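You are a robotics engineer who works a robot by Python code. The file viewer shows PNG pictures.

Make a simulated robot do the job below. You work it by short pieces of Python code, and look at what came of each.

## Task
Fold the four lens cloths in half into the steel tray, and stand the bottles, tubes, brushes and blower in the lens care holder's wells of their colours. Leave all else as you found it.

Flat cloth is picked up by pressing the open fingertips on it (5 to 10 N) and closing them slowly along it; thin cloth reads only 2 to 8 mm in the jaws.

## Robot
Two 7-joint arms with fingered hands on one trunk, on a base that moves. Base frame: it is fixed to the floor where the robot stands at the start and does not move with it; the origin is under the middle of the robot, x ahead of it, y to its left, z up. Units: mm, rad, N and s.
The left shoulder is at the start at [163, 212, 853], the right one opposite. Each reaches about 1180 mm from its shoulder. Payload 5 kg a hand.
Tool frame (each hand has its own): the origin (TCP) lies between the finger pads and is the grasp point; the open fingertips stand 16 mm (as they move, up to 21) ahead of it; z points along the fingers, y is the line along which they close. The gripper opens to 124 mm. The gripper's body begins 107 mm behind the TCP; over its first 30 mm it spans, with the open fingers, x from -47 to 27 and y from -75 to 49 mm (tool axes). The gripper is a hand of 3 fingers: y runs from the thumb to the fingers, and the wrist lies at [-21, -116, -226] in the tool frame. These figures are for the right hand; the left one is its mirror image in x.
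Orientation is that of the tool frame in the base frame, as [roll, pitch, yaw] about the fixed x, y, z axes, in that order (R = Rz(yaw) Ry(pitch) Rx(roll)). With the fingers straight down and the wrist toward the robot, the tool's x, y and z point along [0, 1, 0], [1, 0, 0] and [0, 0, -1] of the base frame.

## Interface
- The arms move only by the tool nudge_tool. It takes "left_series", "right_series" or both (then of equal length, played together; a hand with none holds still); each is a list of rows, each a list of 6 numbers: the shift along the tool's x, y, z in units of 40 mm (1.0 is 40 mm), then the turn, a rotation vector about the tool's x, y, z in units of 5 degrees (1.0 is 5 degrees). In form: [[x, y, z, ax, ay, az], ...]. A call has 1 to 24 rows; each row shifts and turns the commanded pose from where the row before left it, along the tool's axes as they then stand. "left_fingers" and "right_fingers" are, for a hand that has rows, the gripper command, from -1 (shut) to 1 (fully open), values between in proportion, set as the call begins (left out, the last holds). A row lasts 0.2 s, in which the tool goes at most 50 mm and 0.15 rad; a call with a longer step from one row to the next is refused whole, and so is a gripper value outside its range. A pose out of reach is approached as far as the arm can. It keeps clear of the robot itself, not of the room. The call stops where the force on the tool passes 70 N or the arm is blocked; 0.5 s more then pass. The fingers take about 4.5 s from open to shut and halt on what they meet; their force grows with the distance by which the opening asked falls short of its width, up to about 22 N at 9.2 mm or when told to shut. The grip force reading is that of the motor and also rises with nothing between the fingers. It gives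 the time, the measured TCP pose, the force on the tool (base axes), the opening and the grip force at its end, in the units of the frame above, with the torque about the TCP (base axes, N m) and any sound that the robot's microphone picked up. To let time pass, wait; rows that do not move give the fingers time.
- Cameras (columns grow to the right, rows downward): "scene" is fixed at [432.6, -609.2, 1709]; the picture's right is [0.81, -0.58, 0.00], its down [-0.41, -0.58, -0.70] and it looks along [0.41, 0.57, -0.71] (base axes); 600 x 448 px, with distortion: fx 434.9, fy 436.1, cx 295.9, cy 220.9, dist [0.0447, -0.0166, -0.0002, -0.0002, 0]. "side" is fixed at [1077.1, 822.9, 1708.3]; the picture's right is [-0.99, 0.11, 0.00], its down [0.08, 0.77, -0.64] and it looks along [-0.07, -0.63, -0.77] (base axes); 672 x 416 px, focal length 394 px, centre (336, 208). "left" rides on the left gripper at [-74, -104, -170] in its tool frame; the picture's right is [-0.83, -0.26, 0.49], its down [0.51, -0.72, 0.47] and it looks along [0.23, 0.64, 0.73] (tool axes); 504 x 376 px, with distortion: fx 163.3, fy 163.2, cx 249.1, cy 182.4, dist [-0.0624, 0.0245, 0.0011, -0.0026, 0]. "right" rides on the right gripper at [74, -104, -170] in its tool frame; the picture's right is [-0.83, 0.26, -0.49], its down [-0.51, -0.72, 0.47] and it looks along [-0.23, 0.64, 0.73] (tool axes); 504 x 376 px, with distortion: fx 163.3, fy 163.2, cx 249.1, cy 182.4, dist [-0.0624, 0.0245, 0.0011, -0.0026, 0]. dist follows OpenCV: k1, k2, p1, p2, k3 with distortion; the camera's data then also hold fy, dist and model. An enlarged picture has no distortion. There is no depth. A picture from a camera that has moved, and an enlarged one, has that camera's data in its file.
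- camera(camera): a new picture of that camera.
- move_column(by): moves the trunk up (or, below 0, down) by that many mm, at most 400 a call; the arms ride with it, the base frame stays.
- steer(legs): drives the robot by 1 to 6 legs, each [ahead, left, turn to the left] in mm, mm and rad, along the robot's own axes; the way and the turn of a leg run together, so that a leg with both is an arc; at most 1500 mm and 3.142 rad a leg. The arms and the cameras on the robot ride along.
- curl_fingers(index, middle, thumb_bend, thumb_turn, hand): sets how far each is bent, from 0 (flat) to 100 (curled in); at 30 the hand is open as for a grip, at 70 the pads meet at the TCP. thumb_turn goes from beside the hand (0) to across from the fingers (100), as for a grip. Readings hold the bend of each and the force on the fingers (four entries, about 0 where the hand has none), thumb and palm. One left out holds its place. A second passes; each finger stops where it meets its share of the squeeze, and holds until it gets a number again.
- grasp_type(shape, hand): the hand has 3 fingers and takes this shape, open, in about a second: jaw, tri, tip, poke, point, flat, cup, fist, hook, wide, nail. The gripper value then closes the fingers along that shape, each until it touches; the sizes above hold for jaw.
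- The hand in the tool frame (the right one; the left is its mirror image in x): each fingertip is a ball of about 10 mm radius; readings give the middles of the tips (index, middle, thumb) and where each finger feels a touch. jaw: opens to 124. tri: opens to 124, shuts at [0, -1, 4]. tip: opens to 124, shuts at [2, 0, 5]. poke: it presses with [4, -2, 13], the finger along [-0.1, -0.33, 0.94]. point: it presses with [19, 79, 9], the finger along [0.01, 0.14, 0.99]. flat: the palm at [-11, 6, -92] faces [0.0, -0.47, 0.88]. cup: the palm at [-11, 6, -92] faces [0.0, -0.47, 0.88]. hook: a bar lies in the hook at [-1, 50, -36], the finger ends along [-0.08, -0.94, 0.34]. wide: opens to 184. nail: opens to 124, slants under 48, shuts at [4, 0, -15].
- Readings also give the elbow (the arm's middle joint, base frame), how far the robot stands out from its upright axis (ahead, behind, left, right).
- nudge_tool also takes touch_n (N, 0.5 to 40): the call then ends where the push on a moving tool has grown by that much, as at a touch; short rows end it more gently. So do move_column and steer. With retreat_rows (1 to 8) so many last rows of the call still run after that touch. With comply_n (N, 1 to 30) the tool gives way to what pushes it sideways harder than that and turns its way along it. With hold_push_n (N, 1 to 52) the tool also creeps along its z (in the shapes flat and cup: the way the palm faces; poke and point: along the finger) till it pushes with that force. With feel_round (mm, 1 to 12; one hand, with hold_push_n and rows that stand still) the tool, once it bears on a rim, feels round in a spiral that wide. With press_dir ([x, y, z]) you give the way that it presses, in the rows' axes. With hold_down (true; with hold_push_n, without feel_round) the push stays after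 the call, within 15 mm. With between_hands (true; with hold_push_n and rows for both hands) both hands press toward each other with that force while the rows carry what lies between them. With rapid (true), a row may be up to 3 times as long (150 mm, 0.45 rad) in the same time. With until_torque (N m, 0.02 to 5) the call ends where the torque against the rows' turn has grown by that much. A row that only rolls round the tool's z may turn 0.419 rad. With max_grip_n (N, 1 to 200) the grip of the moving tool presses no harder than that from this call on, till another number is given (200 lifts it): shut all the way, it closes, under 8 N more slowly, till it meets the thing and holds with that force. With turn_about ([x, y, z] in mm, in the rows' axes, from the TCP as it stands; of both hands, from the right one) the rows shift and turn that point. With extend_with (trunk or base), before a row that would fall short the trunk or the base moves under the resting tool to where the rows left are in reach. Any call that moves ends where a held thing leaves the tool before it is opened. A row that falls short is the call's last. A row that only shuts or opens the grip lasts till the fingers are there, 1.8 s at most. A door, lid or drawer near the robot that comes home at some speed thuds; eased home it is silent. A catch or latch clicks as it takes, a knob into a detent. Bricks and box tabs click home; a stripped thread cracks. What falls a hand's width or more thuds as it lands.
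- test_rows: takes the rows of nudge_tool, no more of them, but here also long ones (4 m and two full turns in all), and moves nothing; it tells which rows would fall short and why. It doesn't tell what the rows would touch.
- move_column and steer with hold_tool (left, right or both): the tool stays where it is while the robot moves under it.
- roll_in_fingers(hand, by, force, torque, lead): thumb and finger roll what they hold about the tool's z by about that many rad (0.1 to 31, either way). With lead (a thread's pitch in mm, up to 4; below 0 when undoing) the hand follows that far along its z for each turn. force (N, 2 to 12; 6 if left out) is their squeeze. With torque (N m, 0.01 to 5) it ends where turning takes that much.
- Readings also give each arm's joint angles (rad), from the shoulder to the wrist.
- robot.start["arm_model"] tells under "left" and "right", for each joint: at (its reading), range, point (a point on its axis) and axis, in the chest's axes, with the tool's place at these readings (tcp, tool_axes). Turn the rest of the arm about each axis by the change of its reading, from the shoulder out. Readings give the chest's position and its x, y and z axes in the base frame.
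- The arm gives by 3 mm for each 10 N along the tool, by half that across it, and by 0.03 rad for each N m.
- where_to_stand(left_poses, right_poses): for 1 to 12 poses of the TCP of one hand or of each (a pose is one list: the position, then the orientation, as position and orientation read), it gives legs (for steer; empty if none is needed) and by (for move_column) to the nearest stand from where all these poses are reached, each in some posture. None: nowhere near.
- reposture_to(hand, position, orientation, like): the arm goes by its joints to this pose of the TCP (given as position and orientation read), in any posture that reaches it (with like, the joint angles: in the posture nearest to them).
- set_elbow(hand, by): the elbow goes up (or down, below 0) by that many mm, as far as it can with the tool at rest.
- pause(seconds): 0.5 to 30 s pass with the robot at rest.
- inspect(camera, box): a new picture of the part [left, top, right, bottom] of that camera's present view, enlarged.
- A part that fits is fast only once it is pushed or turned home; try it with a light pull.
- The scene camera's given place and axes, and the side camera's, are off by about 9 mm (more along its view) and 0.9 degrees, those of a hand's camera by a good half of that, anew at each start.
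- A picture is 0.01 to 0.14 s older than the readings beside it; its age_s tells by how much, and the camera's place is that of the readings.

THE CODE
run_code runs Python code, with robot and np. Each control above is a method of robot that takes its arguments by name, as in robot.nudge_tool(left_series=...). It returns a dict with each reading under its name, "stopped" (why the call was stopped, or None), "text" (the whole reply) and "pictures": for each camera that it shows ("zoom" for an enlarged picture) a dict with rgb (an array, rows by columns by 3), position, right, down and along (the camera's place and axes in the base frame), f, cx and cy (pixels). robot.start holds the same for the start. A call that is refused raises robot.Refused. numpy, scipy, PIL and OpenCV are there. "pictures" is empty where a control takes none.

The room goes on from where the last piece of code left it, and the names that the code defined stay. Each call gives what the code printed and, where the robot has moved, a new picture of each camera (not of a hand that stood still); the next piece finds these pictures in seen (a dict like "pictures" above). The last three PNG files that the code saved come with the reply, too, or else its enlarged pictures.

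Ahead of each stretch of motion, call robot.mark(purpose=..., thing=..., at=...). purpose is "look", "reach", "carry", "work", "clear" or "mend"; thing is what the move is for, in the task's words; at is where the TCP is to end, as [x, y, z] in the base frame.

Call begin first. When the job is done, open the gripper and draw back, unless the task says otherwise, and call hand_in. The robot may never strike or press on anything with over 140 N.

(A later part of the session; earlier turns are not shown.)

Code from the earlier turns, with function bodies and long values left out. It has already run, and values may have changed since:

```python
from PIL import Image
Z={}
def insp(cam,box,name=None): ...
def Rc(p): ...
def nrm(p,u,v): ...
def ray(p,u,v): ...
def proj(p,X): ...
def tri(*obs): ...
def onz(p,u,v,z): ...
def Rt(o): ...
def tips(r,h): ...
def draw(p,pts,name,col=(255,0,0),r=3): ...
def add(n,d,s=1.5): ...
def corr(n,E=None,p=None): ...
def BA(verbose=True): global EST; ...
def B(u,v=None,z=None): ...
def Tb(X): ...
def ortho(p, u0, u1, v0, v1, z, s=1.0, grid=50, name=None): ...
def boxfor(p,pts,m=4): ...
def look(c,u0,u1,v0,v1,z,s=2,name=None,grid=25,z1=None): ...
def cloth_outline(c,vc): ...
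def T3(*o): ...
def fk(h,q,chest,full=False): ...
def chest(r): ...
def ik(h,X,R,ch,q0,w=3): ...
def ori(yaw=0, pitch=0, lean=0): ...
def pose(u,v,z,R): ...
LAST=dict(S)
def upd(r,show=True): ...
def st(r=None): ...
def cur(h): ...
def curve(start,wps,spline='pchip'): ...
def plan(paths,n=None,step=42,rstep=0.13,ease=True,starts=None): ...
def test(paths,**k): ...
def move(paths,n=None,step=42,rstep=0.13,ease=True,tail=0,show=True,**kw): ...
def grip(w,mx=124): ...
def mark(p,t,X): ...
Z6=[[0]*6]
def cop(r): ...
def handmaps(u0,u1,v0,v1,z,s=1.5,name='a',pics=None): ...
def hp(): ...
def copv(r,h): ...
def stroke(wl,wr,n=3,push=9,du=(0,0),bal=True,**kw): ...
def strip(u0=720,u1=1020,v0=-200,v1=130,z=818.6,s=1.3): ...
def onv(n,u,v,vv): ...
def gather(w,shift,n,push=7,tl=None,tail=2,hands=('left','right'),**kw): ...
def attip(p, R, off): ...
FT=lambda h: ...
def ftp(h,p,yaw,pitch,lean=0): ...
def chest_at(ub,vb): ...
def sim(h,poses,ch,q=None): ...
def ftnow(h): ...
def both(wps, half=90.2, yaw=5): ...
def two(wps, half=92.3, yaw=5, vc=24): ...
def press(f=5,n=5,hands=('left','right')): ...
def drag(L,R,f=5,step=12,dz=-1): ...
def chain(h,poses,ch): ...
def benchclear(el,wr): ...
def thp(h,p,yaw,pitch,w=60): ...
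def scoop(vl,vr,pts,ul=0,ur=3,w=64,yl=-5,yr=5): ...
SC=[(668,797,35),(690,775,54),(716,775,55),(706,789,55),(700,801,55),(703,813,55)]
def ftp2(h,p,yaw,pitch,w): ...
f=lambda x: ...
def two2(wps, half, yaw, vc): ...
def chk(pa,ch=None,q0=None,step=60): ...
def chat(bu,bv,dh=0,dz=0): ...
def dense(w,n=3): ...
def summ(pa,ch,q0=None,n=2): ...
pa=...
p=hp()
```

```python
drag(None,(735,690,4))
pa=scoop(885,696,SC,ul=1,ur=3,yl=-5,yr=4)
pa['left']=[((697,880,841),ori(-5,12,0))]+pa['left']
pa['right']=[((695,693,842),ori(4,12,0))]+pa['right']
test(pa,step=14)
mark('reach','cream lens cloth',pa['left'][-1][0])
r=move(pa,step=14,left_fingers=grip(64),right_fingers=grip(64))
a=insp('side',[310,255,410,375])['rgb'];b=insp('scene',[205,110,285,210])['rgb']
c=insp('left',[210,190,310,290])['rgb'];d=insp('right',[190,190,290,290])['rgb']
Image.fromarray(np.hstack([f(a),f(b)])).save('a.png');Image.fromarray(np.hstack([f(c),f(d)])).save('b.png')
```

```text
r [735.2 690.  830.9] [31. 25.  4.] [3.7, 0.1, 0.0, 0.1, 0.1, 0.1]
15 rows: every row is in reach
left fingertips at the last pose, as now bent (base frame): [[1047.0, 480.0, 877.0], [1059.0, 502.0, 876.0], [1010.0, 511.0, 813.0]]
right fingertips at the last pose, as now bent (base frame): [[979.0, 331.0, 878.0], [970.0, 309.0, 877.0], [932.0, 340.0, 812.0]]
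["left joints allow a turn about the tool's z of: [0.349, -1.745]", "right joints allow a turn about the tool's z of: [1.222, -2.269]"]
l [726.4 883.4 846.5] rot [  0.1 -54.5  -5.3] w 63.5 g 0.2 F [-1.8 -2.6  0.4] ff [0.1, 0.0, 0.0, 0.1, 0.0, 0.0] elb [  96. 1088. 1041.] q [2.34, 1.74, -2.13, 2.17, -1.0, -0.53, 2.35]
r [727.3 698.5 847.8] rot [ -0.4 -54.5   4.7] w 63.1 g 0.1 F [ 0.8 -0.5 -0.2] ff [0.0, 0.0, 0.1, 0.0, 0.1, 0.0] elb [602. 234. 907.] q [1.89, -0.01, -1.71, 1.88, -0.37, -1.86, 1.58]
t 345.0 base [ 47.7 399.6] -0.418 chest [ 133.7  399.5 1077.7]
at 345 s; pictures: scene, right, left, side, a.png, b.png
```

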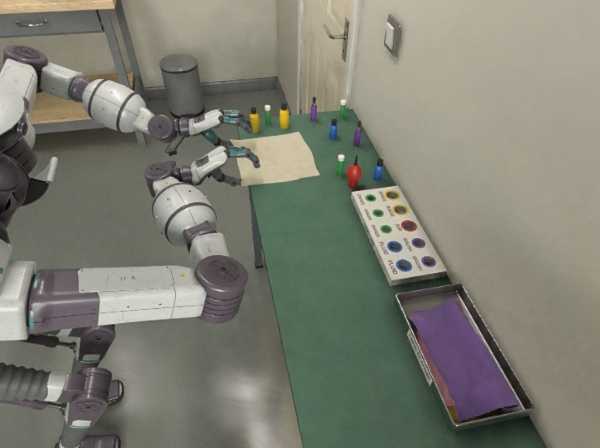

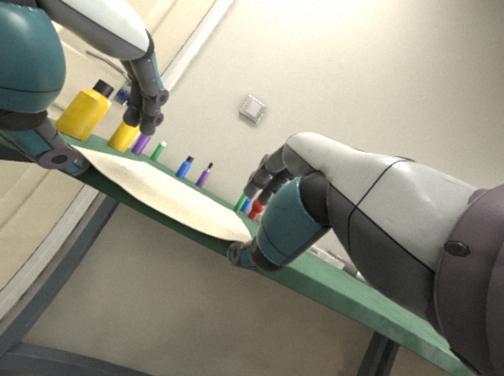

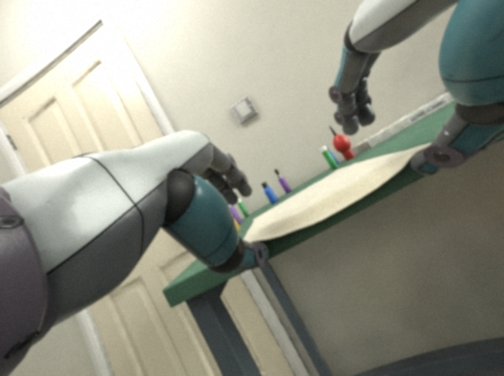

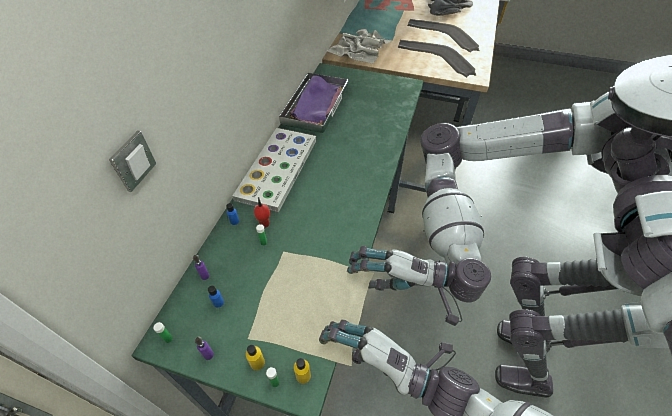

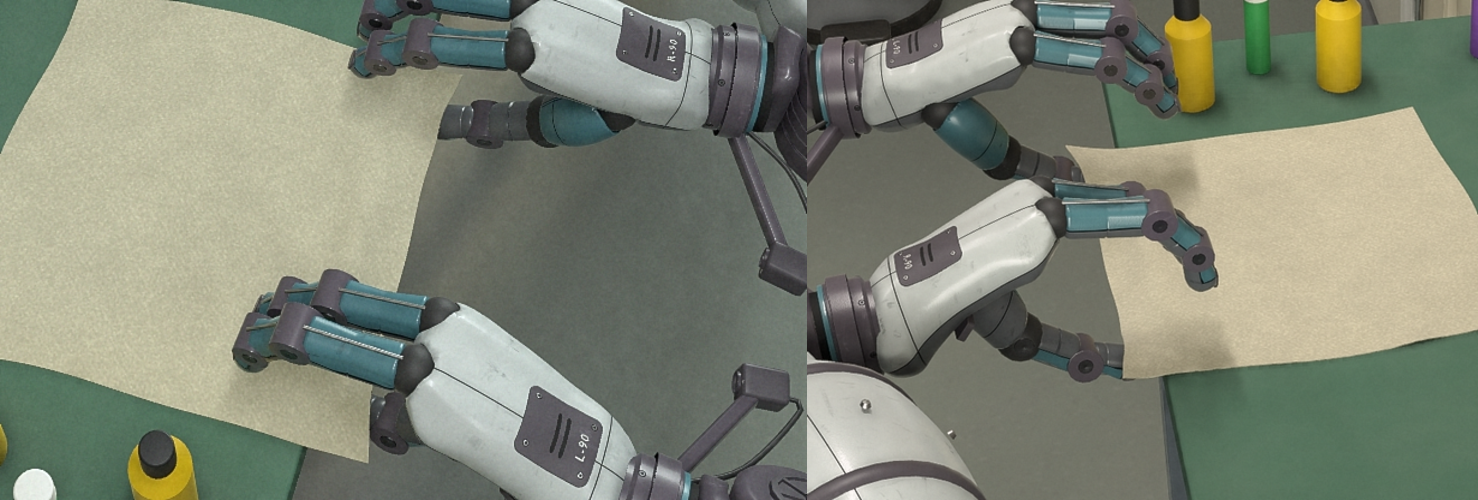

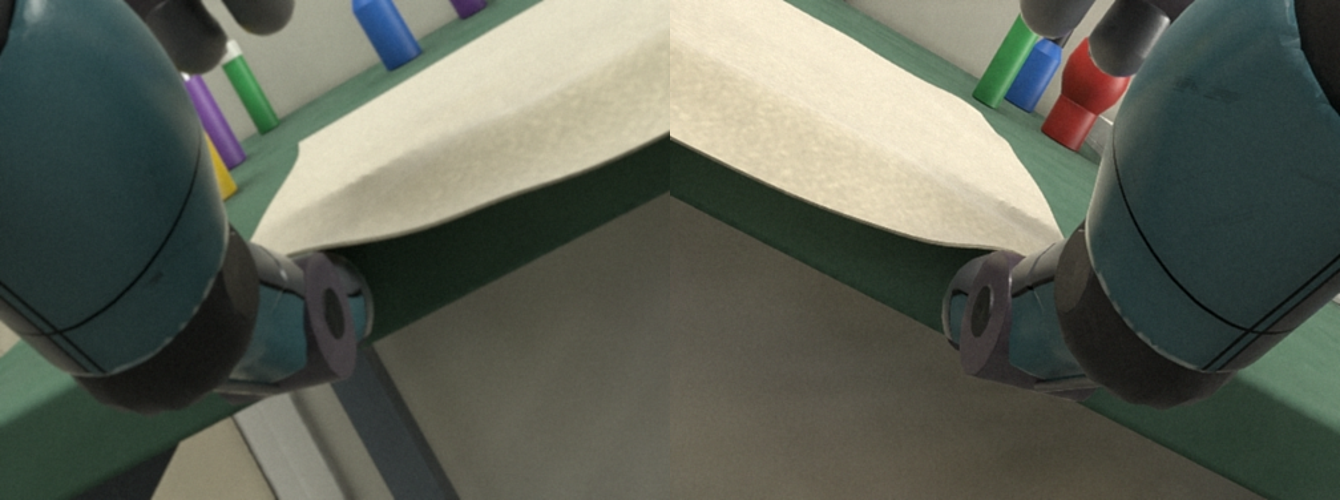

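```python
rows=[[0,-3.6/40,0,0,0,0]]*7+Z6*5
mark('reach','cream lens cloth',(711,884,827))
r=upd(robot.nudge_tool(left_series=rows,right_series=rows,left_fingers=-1,right_fingers=-1))
a=insp('side',[310,255,410,375])['rgb'];b=insp('scene',[205,110,285,210])['rgb']
c=insp('left',[200,180,300,280])['rgb'];d=insp('right',[200,180,300,280])['rgb']
Image.fromarray(np.hstack([f(a),f(b)])).save('a.png');Image.fromarray(np.hstack([f(c),f(d)])).save('b.png')
pl,pr=cur('left')[0],cur('right')[0]
half=(pl[1]-pr[1])/2;vc=(pl[1]+pr[1])/2;print(half,vc)
car=both([(718,vc,872,48),(760,vc-8,985,40),(805,vc-80,1090,33),(860,480,1124,29),(945,140,1124,26),(1022,22,1116,25)],half-0.5,yaw=4)
lay=two([(1018,1028,1085,25),(1020,1029,1056,25),(1052,1058,1041,25),(1092,1096,1000,28),(1134,1135,950,33),(1100,1100,900,28),(1050,1050,860,17)],half-0.5,yaw=4,vc=20)
test({h:car[h]+lay[h] for h in car},step=80,rstep=.3)
```

```text
["left joints allow a turn about the tool's z of: [0.524, -1.571]", "right joints allow a turn about the tool's z of: [1.222, -4.887]"]
l [711.5 884.2 827.7] rot [  0.1 -54.7  -5.3] w 0.0 g 0.0 F [-1.6 -2.8  3.4] ff [0.1, 0.0, 0.0, 0.1, 0.0, 0.0] elb [  90. 1087. 1040.] q [2.33, 1.75, -2.17, 2.18, -1.08, -0.57, 2.41]
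r [712.6 696.8 827.3] rot [ -0.5 -54.6   4.9] w 0.0 g 0.1 F [ 0.7 -0.2  0.6] ff [0.0, 0.1, 0.0, 0.1, 0.1, 0.0] elb [563. 227. 823.] q [1.69, 0.0, -1.6, 1.89, -0.57, -1.78, 1.43]
t 347.8 base [ 47.7 399.6] -0.418 chest [ 133.1  399.2 1078.6]
93.70043069010376 790.47450831229
19 rows: every row is in reach
left fingertips at the last pose, as now bent (base frame): [[1008.0, -342.0, 853.0], [1012.0, -321.0, 853.0], [996.0, -328.0, 850.0]]
right fingertips at the last pose, as now bent (base frame): [[929.0, -501.0, 855.0], [917.0, -519.0, 856.0], [915.0, -503.0, 853.0]]
at 349 s; pictures: scene, right, left, side, a.png, b.png
```

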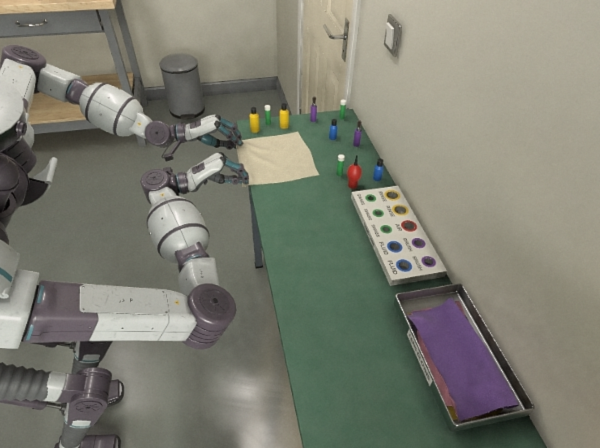

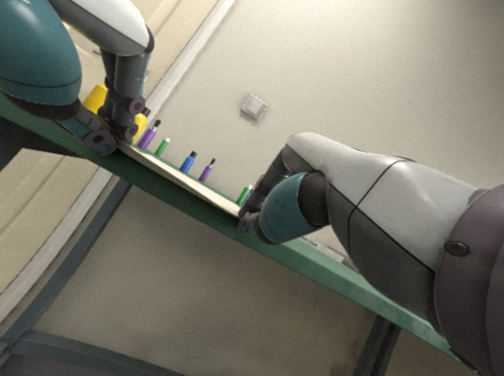

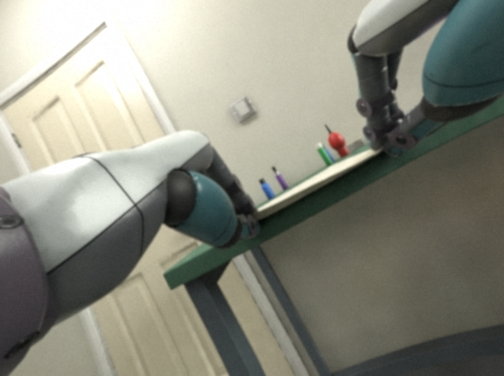

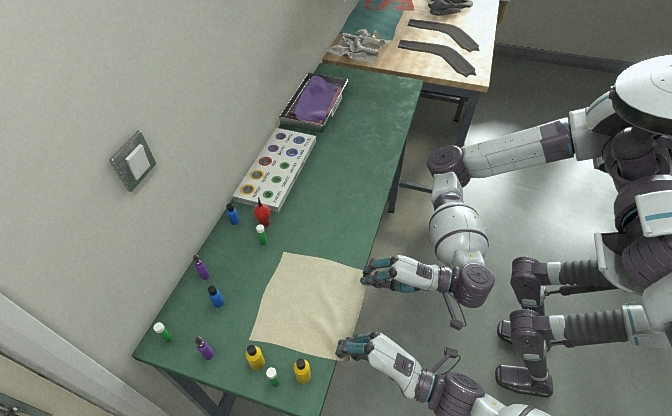

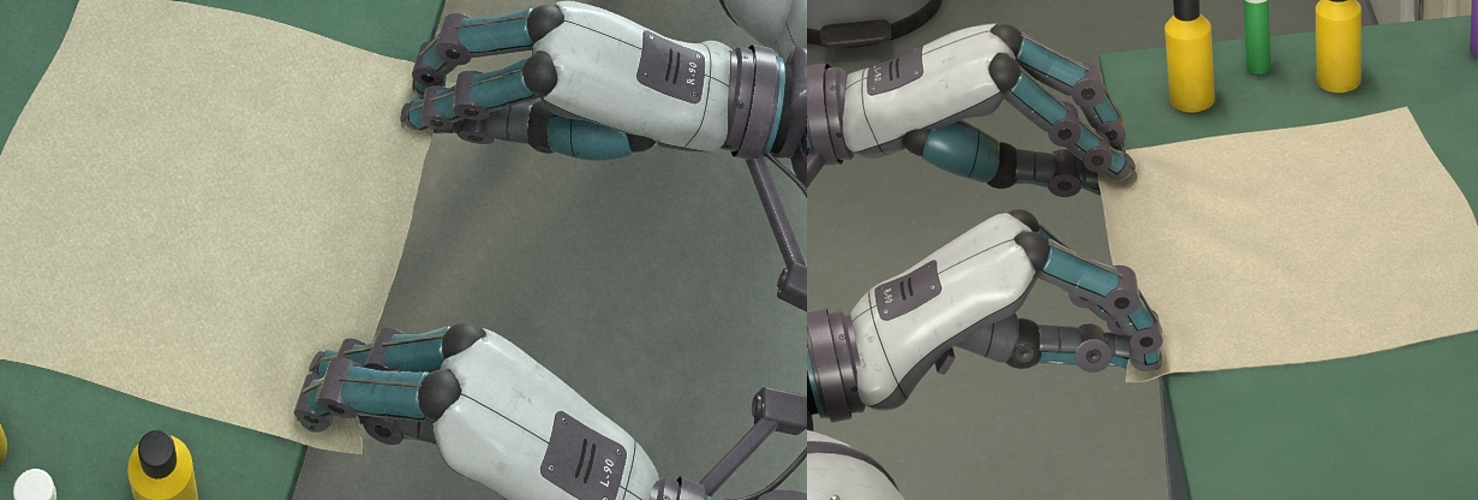

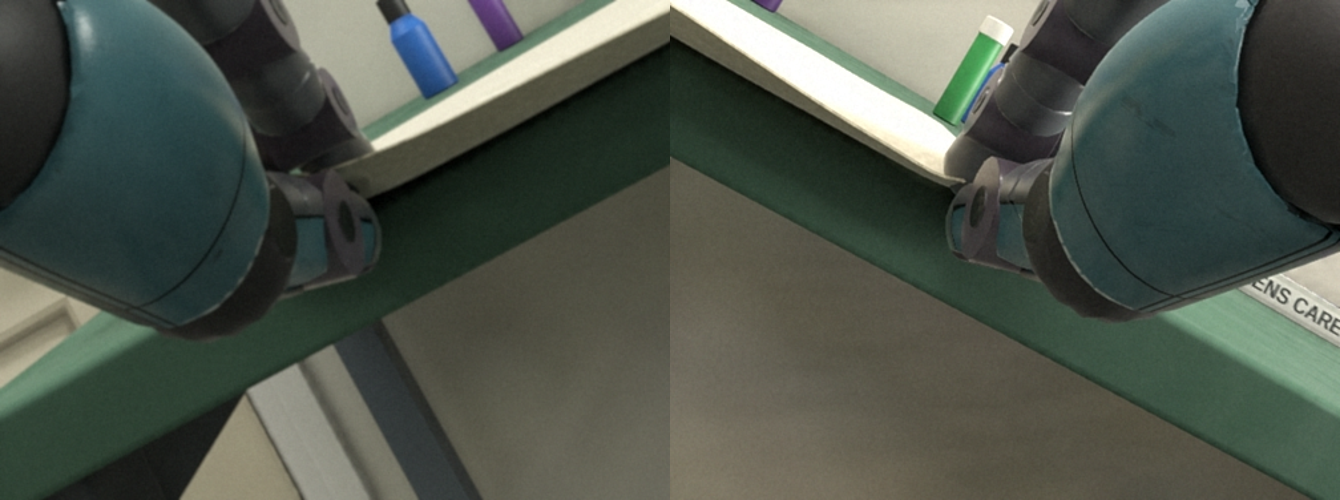

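```python
mark('carry','cream lens cloth',(1022,22,1116))
rows=plan(car,step=40);N=len(rows['left_series']);print(N)
k=14
r=upd(robot.nudge_tool(**{n:v[:k] for n,v in rows.items()}))
if not r['stopped'] and LAST['right_elbow'][2]>980:
    r=upd(robot.nudge_tool(**{n:v[k:] for n,v in rows.items()}))
    p=hp()
    a=insp('left',[270,220,470,340],'l95');b=insp('right',[20,220,220,340],'r95');
    Image.fromarray(np.hstack([a['rgb'],b['rgb']])).save('b.png')
    c=insp('side',[280,30,380,140],'d95')
    handmaps(950,1100,-160,200,880,2,'a',p)
```

```text
28
["left joints allow a turn about the tool's z of: [3.84, -1.92]", "right joints allow a turn about the tool's z of: [1.745, -4.014]"]
l [ 856.3  592.6 1121.9] rot [  0.1 -29.   -3.9] w 0.0 g 21.6 F [-1.  -1.   0.4] ff [0.0, 0.0, 0.0, 0.0, 0.0, 0.0] elb [ 456.  978. 1072.] q [2.18, 0.93, -1.06, 2.05, 0.81, -1.35, 0.97]
r [ 853.1  405.2 1123.7] rot [  0.4 -29.4   3.7] w 0.0 g 21.8 F [0.5 0.  0.2] ff [0.0, 0.0, 0.1, 0.0, 0.0, 0.0] elb [ 583.  -23. 1065.] q [2.18, 0.53, -1.07, 2.0, 0.6, -1.63, 1.11]
t 352.1 base [ 47.7 399.6] -0.418 chest [ 133.7  399.4 1077.8]
["left joints allow a turn about the tool's z of: [1.396, -0.698]", "right joints allow a turn about the tool's z of: [1.047, -1.571]"]
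l [1024.2  115.  1113.1] rot [ -0.  -24.6  -3.9] w 0.0 g 22.5 F [-1.  -2.2  0.3] ff [0.1, 0.1, 0.1, 0.0, 0.0, 0.0] elb [ 606.  522. 1176.] q [2.45, -0.12, -1.45, 0.98, 0.77, -1.23, 1.12]
r [1017.3  -72.5 1115.6] rot [  0.  -25.2   4. ] w 0.0 g 22.1 F [0.3 1.1 0.3] ff [0.1, 0.0, 0.0, 0.0, 0.0, 0.0] elb [ 443. -192. 1049.] q [2.09, 0.98, -0.89, 1.37, 1.11, -1.05, 0.24]
t 355.8 base [ 47.7 399.6] -0.418 chest [ 133.8  399.6 1077.3]
at 358 s; pictures: scene, right, left, side, b.png, d95.png, a.png
```

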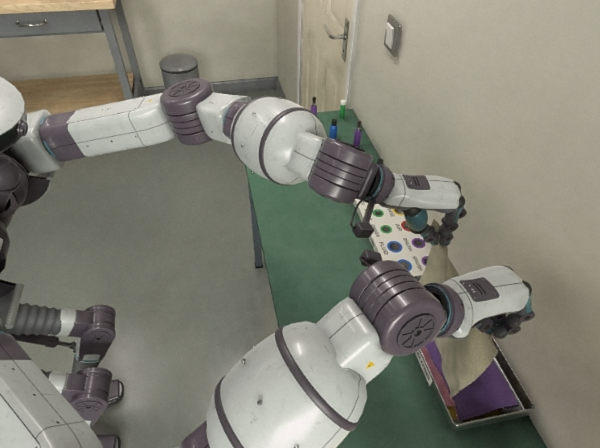

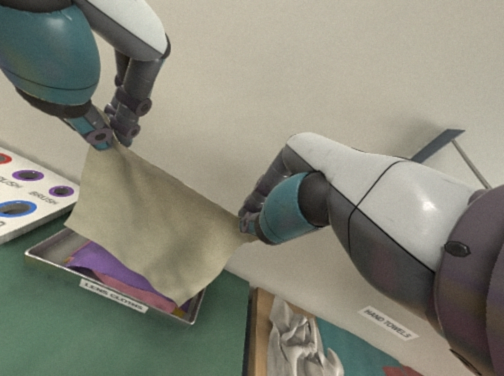

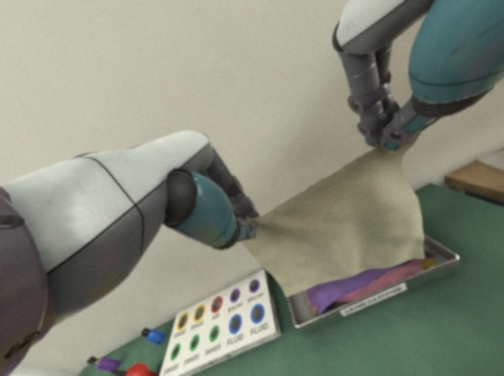

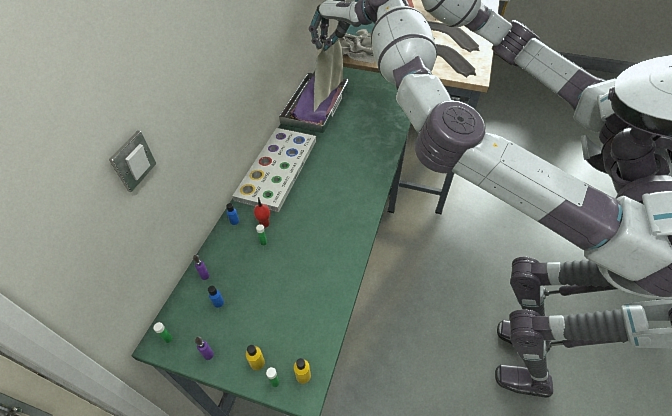

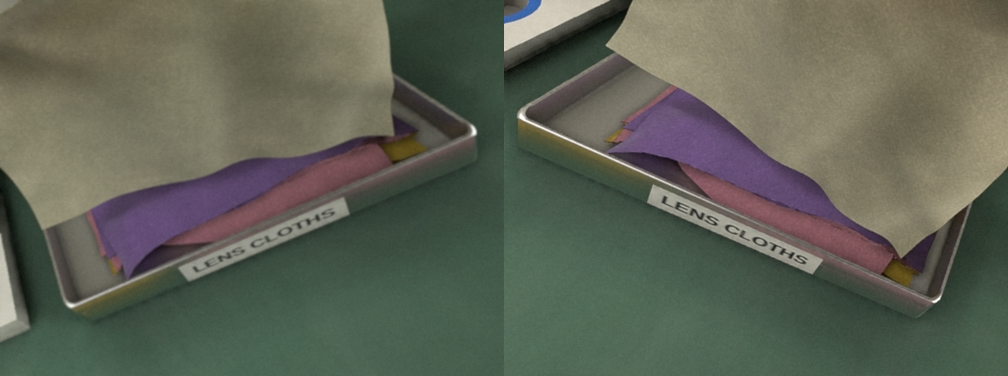

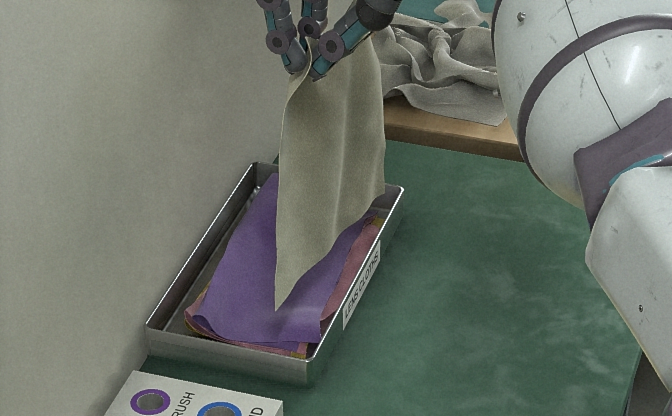

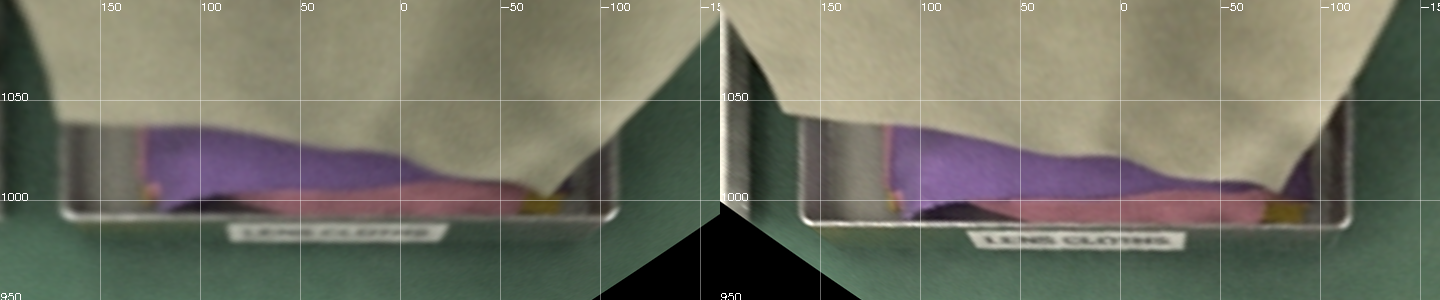

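```python
print('L',T3(('l95',44,230),('d95',276,311)),T3(('l95',44,230),('r95',103,46)))
print('R',T3(('l95',394,136),('d95',384,193)),T3(('r95',397,258),('d95',384,193)))
print('rim L',T3(('l95',72,305),('d95',312,362)),'rim R',T3(('l95',476,128),('d95',402,186)))
print('purple corner',T3(('l95',128,277),('d95',320,342)))
```

```text
L (array([1040.3,  165.1,  892. ]), [3.7, 3.7]) (array([1049.4,  172.9,  867.3]), [0.1, 0.1])
R (array([1012.3,  -76.8,  871.8]), [3.5, 3.5]) (array([1012.6,  -82.5,  867.4]), [5.1, 5.1])
rim L (array([1005.5,  173.6,  850.7]), [2.2, 2.2]) rim R (array([1005.7, -119. ,  856. ]), [3.4, 3.4])
purple corner (array([1013.2,  127.7,  837.6]), [2.5, 2.5])
at 358 s; pictures: none, as the robot has not moved
```

```python
lay=two2([(1014,1083,1027,1099,25,16),(1015,1053,1029,1068,25,15),(1048,1038,1059,1052,25,17),(1090,999,1098,1012,28,19),(1132,948,1135,961,33,20)],half-0.5,4,20)
mark('work','cream lens cloth',(1134,20,955))
r=move(lay,step=15)
p=hp()
handmaps(980,1180,-160,200,840,2,'a',p)
c=insp('side',[270,50,370,150],'d96');c=insp('scene',[380,270,560,440],'s96')
```

```text
["left joints allow a turn about the tool's z of: [0.698, -0.349]", "right joints allow a turn about the tool's z of: [1.396, -1.047]"]
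l [1132.7  113.6  948.6] rot [  0.2 -33.3  -4.1] w 0.0 g 22.1 F [-1.1 -2.2  0.4] ff [0.0, 0.0, 0.1, 0.0, 0.1, 0.1] elb [ 605.  467. 1078.] q [2.25, -0.24, -1.62, 0.65, 0.52, -0.86, 1.27]
r [1134.5  -73.3  960.2] rot [ -0.  -32.7   4. ] w 0.0 g 21.7 F [0.4 0.3 0.2] ff [0.0, 0.0, 0.0, 0.0, 0.0, 0.0] elb [ 489. -143.  980.] q [1.9, 0.83, -0.9, 1.1, 1.04, -0.64, 0.14]
t 361.6 base [ 47.7 399.6] -0.418 chest [ 133.5  399.6 1078.7]
at 362 s; pictures: scene, right, left, side, a.png, d96.png, s96.png
```

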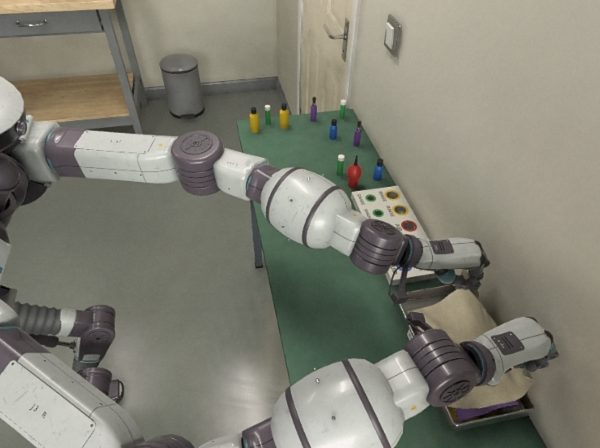

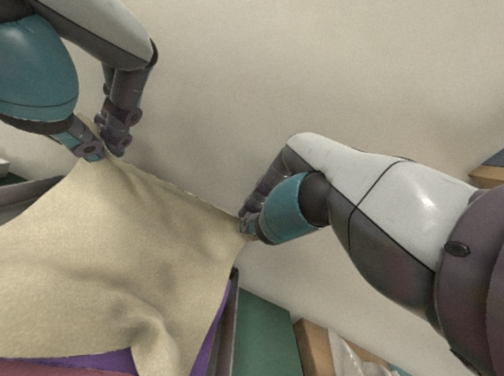

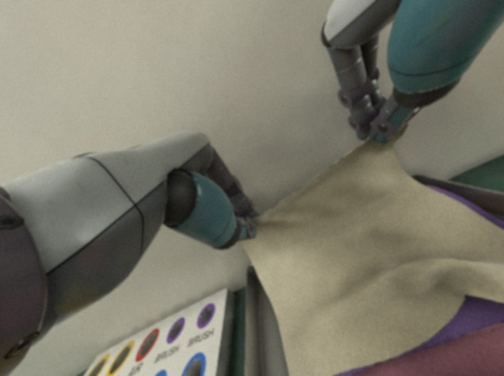

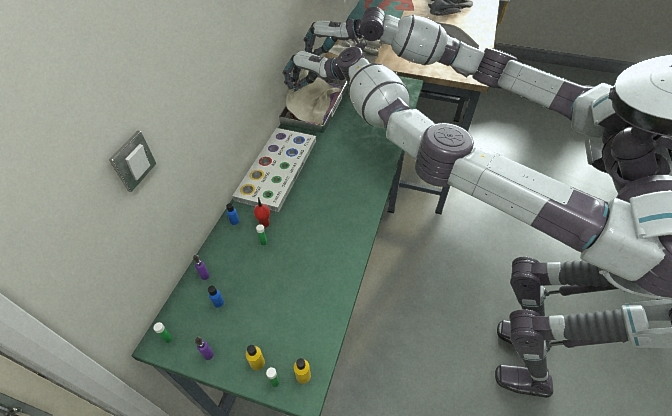

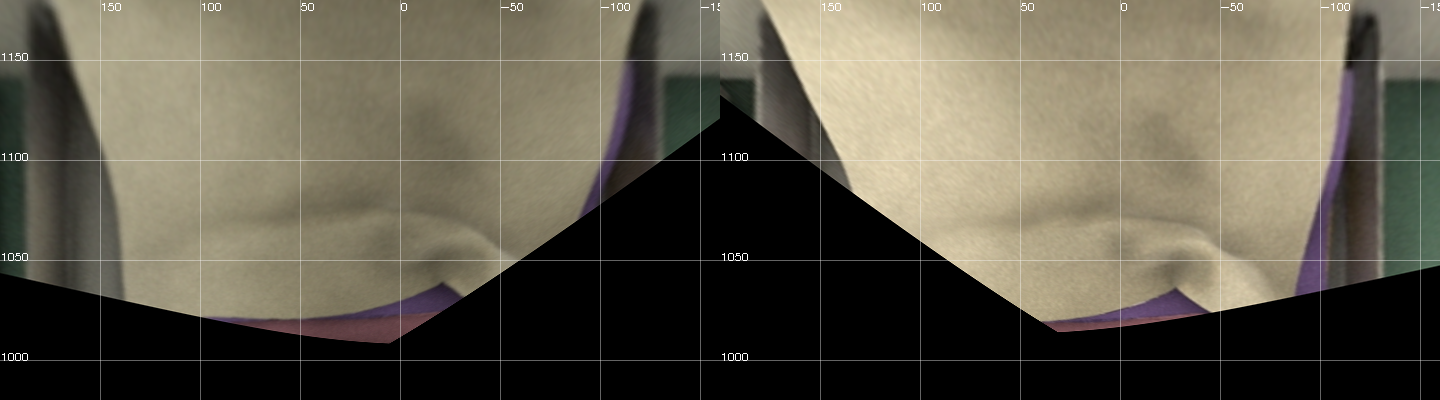

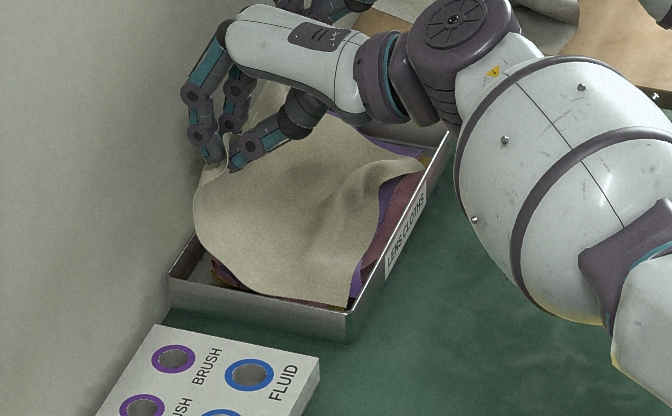

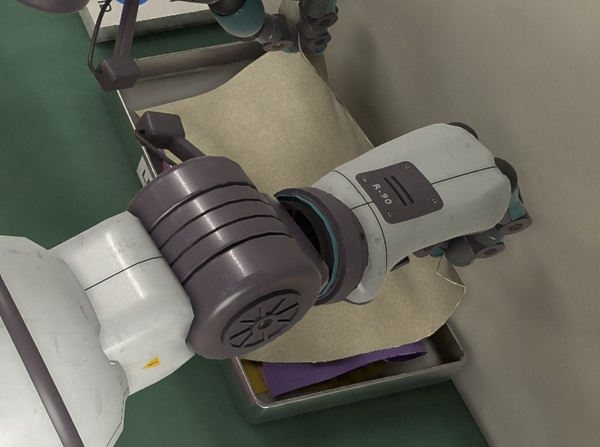

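```python
a=insp('right',[60,270,240,376],'r97');b=insp('left',[330,220,504,376],'l97');c=insp('side',[305,75,345,115],'d97')
Image.fromarray(np.hstack([a['rgb'],b['rgb']])).save('a.png')
Image.fromarray(Z['d97']['rgb']).resize((1344,832)).save('b.png')
```

```text
at 362 s; pictures: d97.png, a.png, b.png
```

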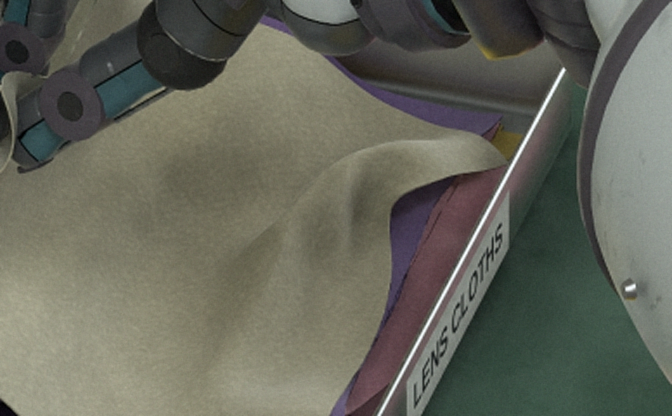

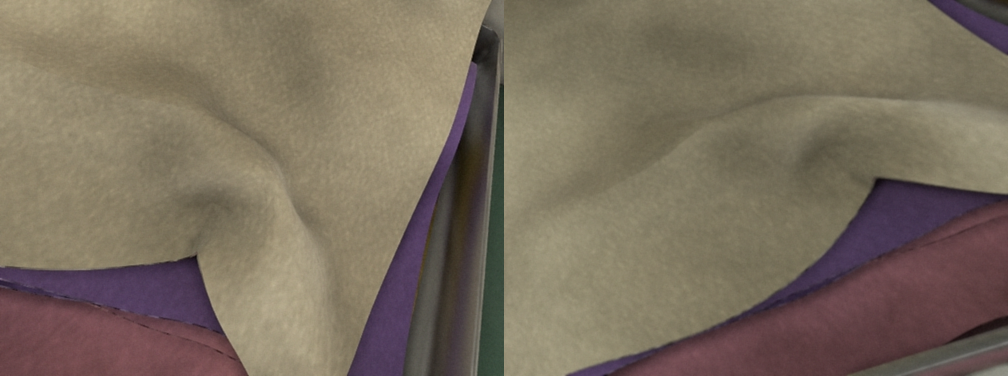

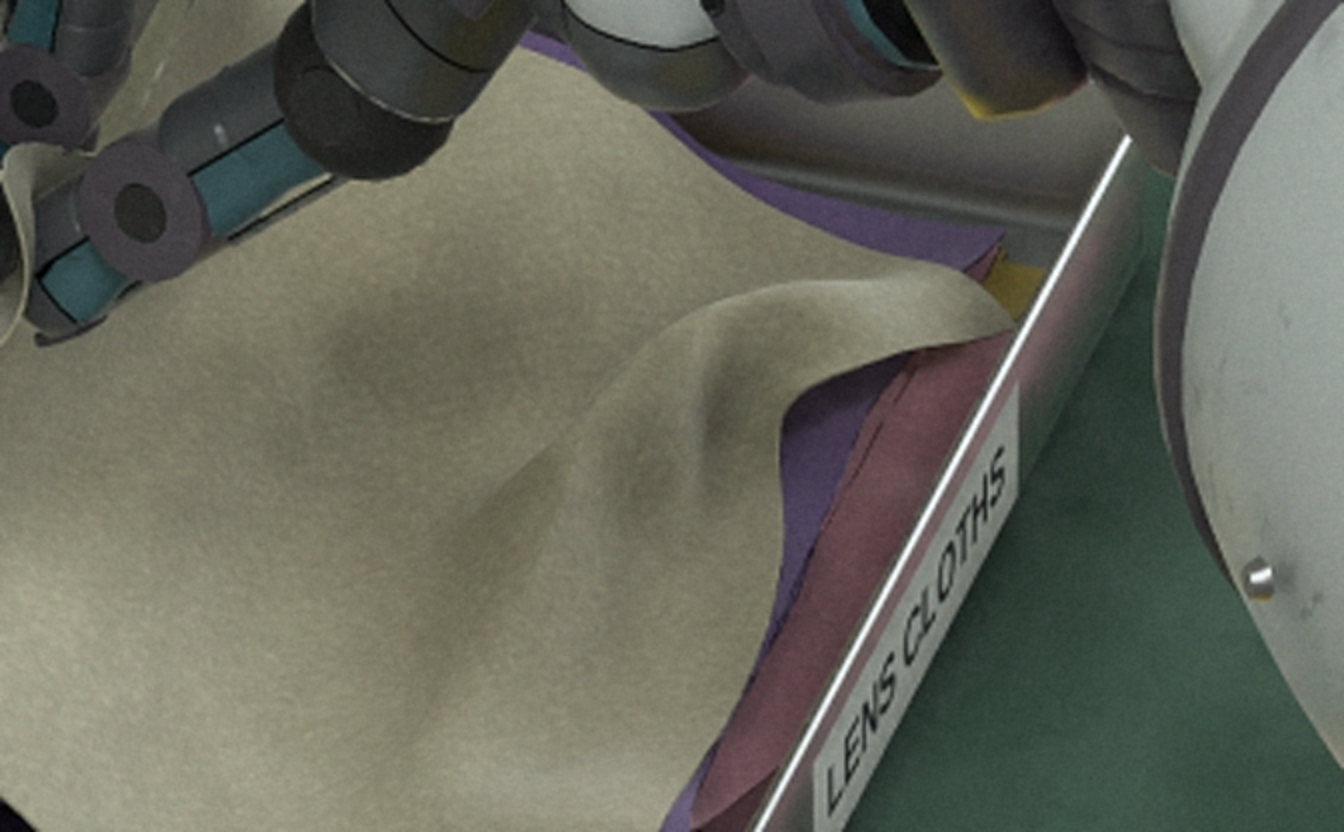

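```python
up=two2([(1122,1005,1126,1025,30,18),(1106,1043,1112,1068,27,16)],half-0.5,4,20)
mark('mend','cream lens cloth',(1109,16,1055))
r=move(up,step=16)
p=hp()
handmaps(980,1180,-160,200,843,2,'a',p)
c=insp('side',[280,50,370,140],'d98');c=insp('scene',[380,270,560,440],'s98')
```

```text
["left joints allow a turn about the tool's z of: [0.873, -0.349]", "right joints allow a turn about the tool's z of: [1.222, -0.873]"]
l [1106.8  109.4 1042.8] rot [ -0.  -27.   -4.1] w 0.0 g 21.6 F [-0.6 -3.2  0.4] ff [0.0, 0.0, 0.1, 0.1, 0.0, 0.1] elb [ 597.  461. 1134.] q [2.37, -0.25, -1.52, 0.63, 0.73, -0.98, 1.05]
r [1112.2  -76.5 1067.3] rot [  0.1 -27.2   3.8] w 0.0 g 22.0 F [ 0.4  1.6 -0.6] ff [0.0, 0.0, 0.1, 0.0, 0.0, 0.0] elb [ 502. -139. 1039.] q [2.08, 0.82, -0.9, 1.08, 1.1, -0.89, 0.09]
t 364.0 base [ 47.7 399.6] -0.418 chest [ 133.6  399.6 1078. ]
at 365 s; pictures: scene, right, left, side, a.png, d98.png, s98.png
```

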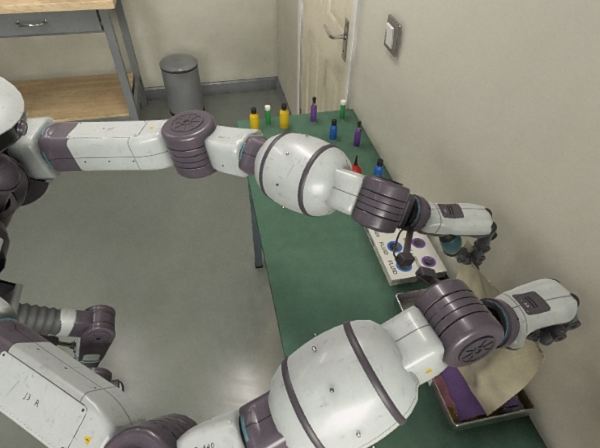

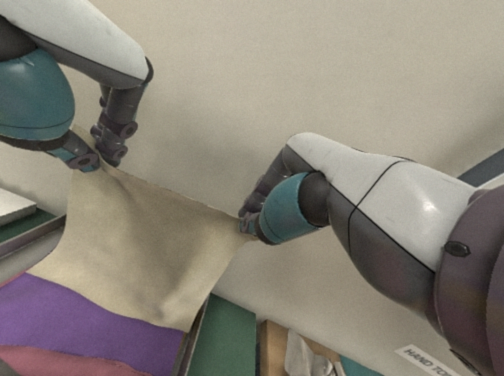

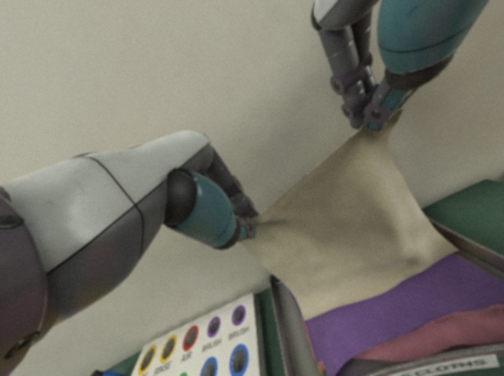

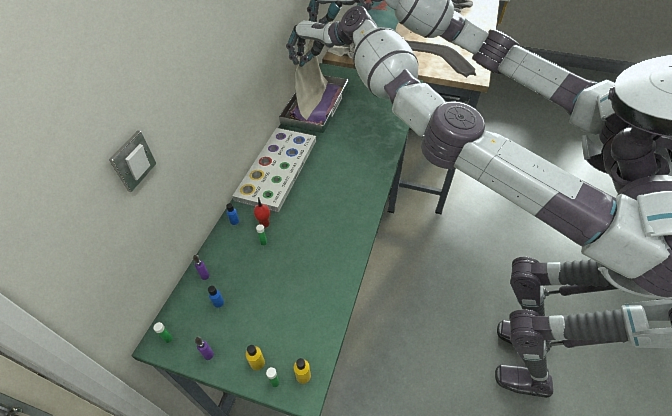

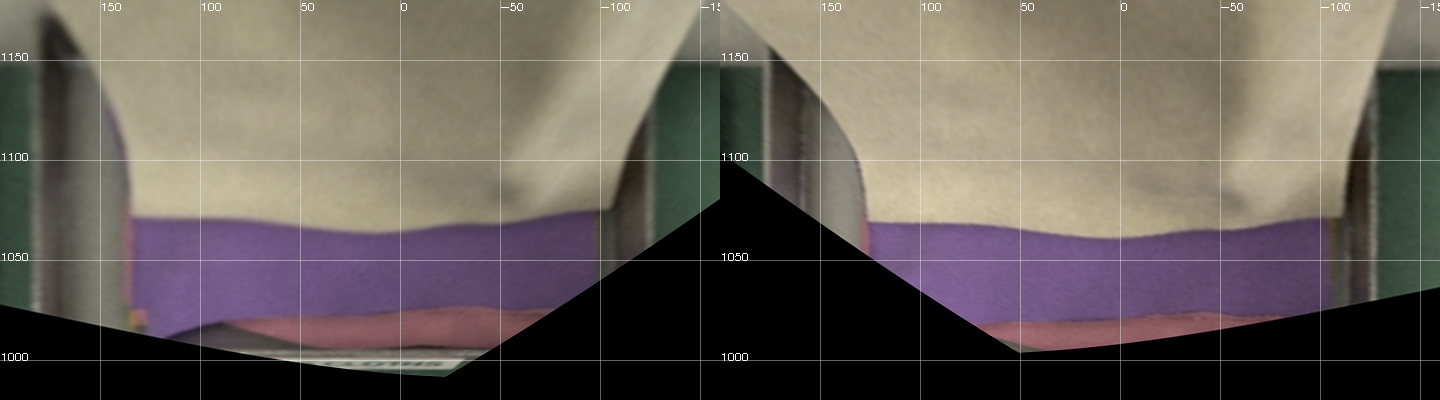

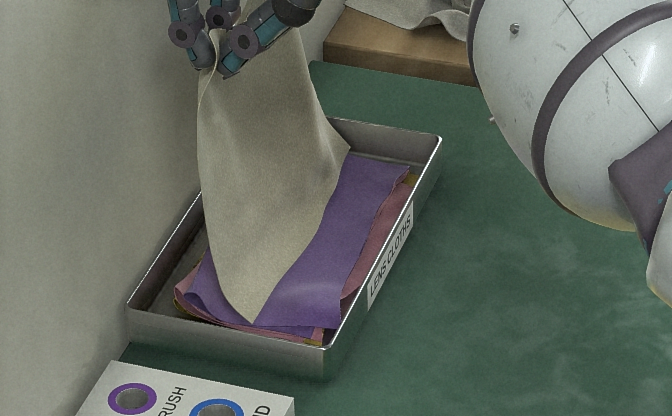

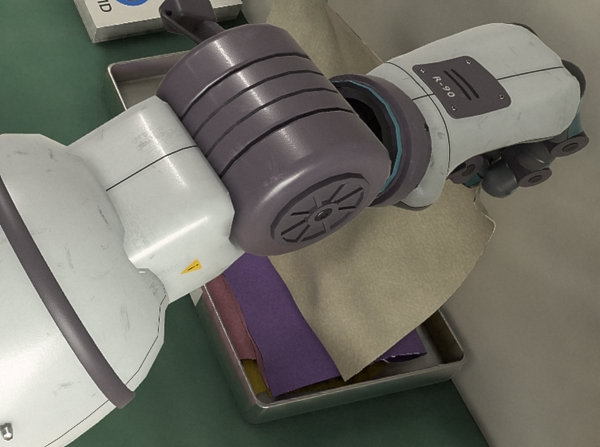

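```python
re=two2([(1095,1078,1100,1099,26,17),(1040,1094,1048,1113,25,18),(985,1086,994,1105,24,19),(966,1056,976,1076,24,20),(1005,1046,1012,1067,24,20),(1053,1042,1057,1064,25,20)],half-0.8,4,20)
mark('mend','cream lens cloth',(1055,20,1053))
print(len(plan(re,step=17)['left_series']))
r=move(re,step=17)
p=hp()
handmaps(980,1180,-160,200,845,2,'a',p)
c=insp('side',[280,50,370,140],'d99');c=insp('scene',[380,270,560,440],'s99')
```

```text
18
["left joints allow a turn about the tool's z of: [1.396, -0.698]", "right joints allow a turn about the tool's z of: [1.222, -1.222]"]
l [1052.1  113.3 1041.8] rot [ -0.3 -24.7  -3.6] w 0.0 g 21.6 F [-1.  -3.   0.3] ff [0.1, 0.1, 0.0, 0.0, 0.0, 0.0] elb [ 610.  514. 1143.] q [2.38, -0.14, -1.52, 0.92, 0.73, -1.14, 1.17]
r [1057.2  -73.  1064.3] rot [ -0.2 -25.    4.2] w 0.0 g 21.9 F [ 0.1  1.4 -0.1] ff [0.0, 0.0, 0.0, 0.1, 0.0, 0.1] elb [ 462. -176. 1035.] q [2.05, 0.93, -0.92, 1.28, 1.1, -0.96, 0.2]
t 368.6 base [ 47.7 399.6] -0.418 chest [ 133.4  399.7 1078.7]
at 369 s; pictures: scene, right, left, side, a.png, d99.png, s99.png
```

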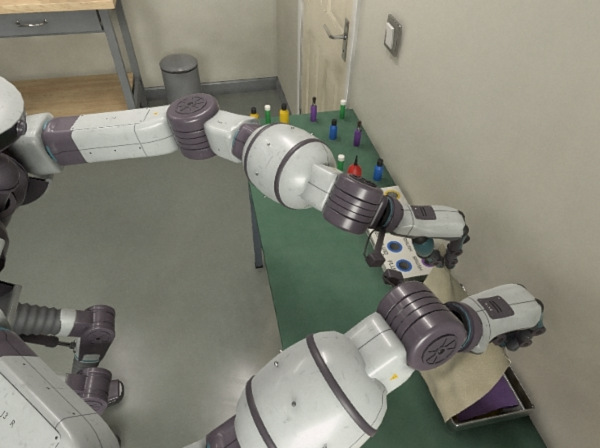

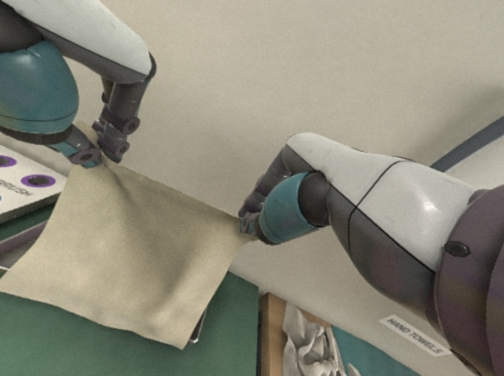

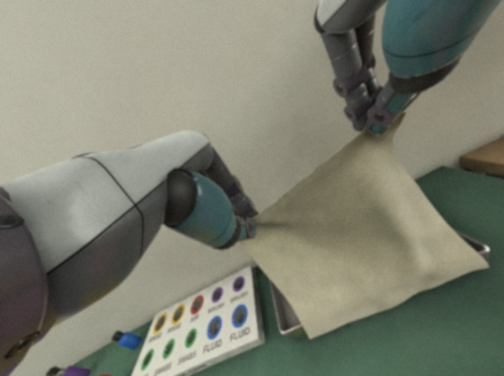

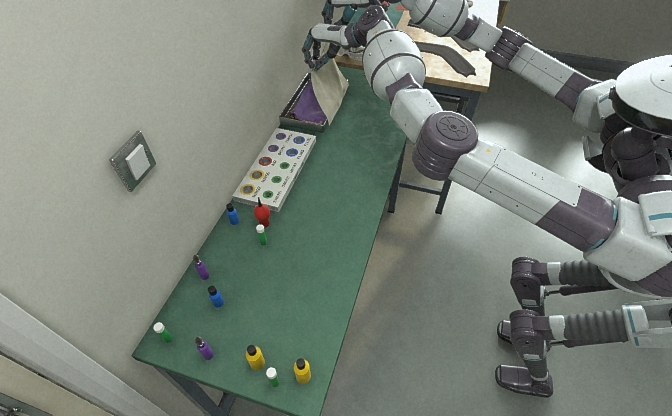

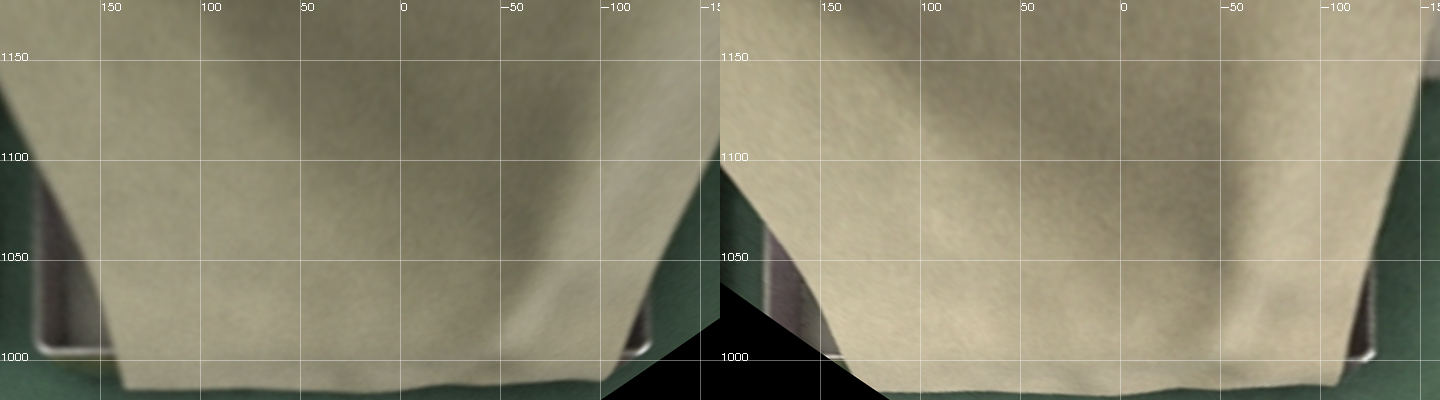

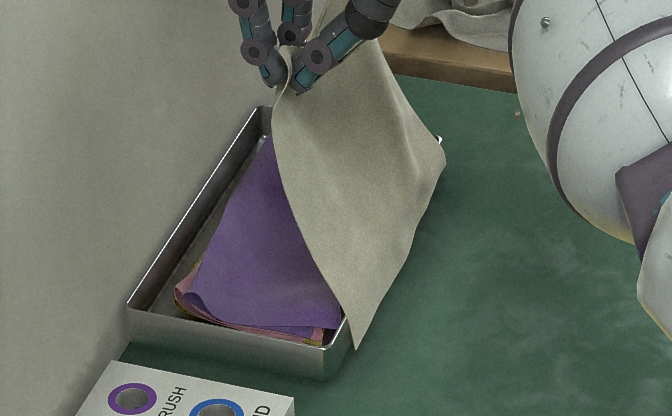

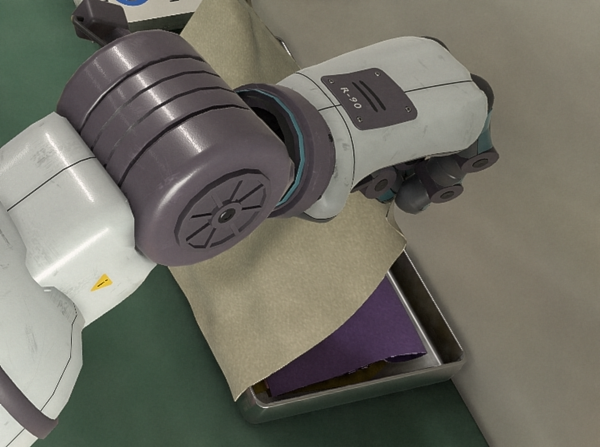

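```python
re=two2([(1088,1019,1091,1041,28,20),(1119,999,1121,1020,31,20)],half-0.8,4,20)
mark('work','cream lens cloth',(1120,20,1010))
r=move(re,step=13)
p=hp()
handmaps(980,1180,-160,200,845,2,'a',p)
c=insp('side',[280,50,370,140],'d100');c=insp('scene',[380,270,560,440],'s100')
```

```text
["left joints allow a turn about the tool's z of: [0.698, -0.349]", "right joints allow a turn about the tool's z of: [1.396, -1.047]"]
l [1119.9  112.3  999.6] rot [  0.1 -30.9  -4.2] w 0.0 g 21.4 F [-1.4 -2.4  0.1] ff [0.0, 0.0, 0.0, 0.0, 0.0, 0.0] elb [ 604.  472. 1105.] q [2.3, -0.23, -1.55, 0.68, 0.6, -0.92, 1.17]
r [1120.7  -73.6 1019.6] rot [  0.3 -30.9   3.9] w 0.0 g 21.8 F [ 0.4  0.1 -0.2] ff [0.1, 0.0, 0.1, 0.0, 0.0, 0.0] elb [ 490. -146. 1009.] q [1.98, 0.84, -0.9, 1.12, 1.06, -0.76, 0.14]
t 370.8 base [ 47.7 399.6] -0.418 chest [ 133.5  399.5 1078.7]
at 371 s; pictures: scene, right, left, side, a.png, d100.png, s100.png
```

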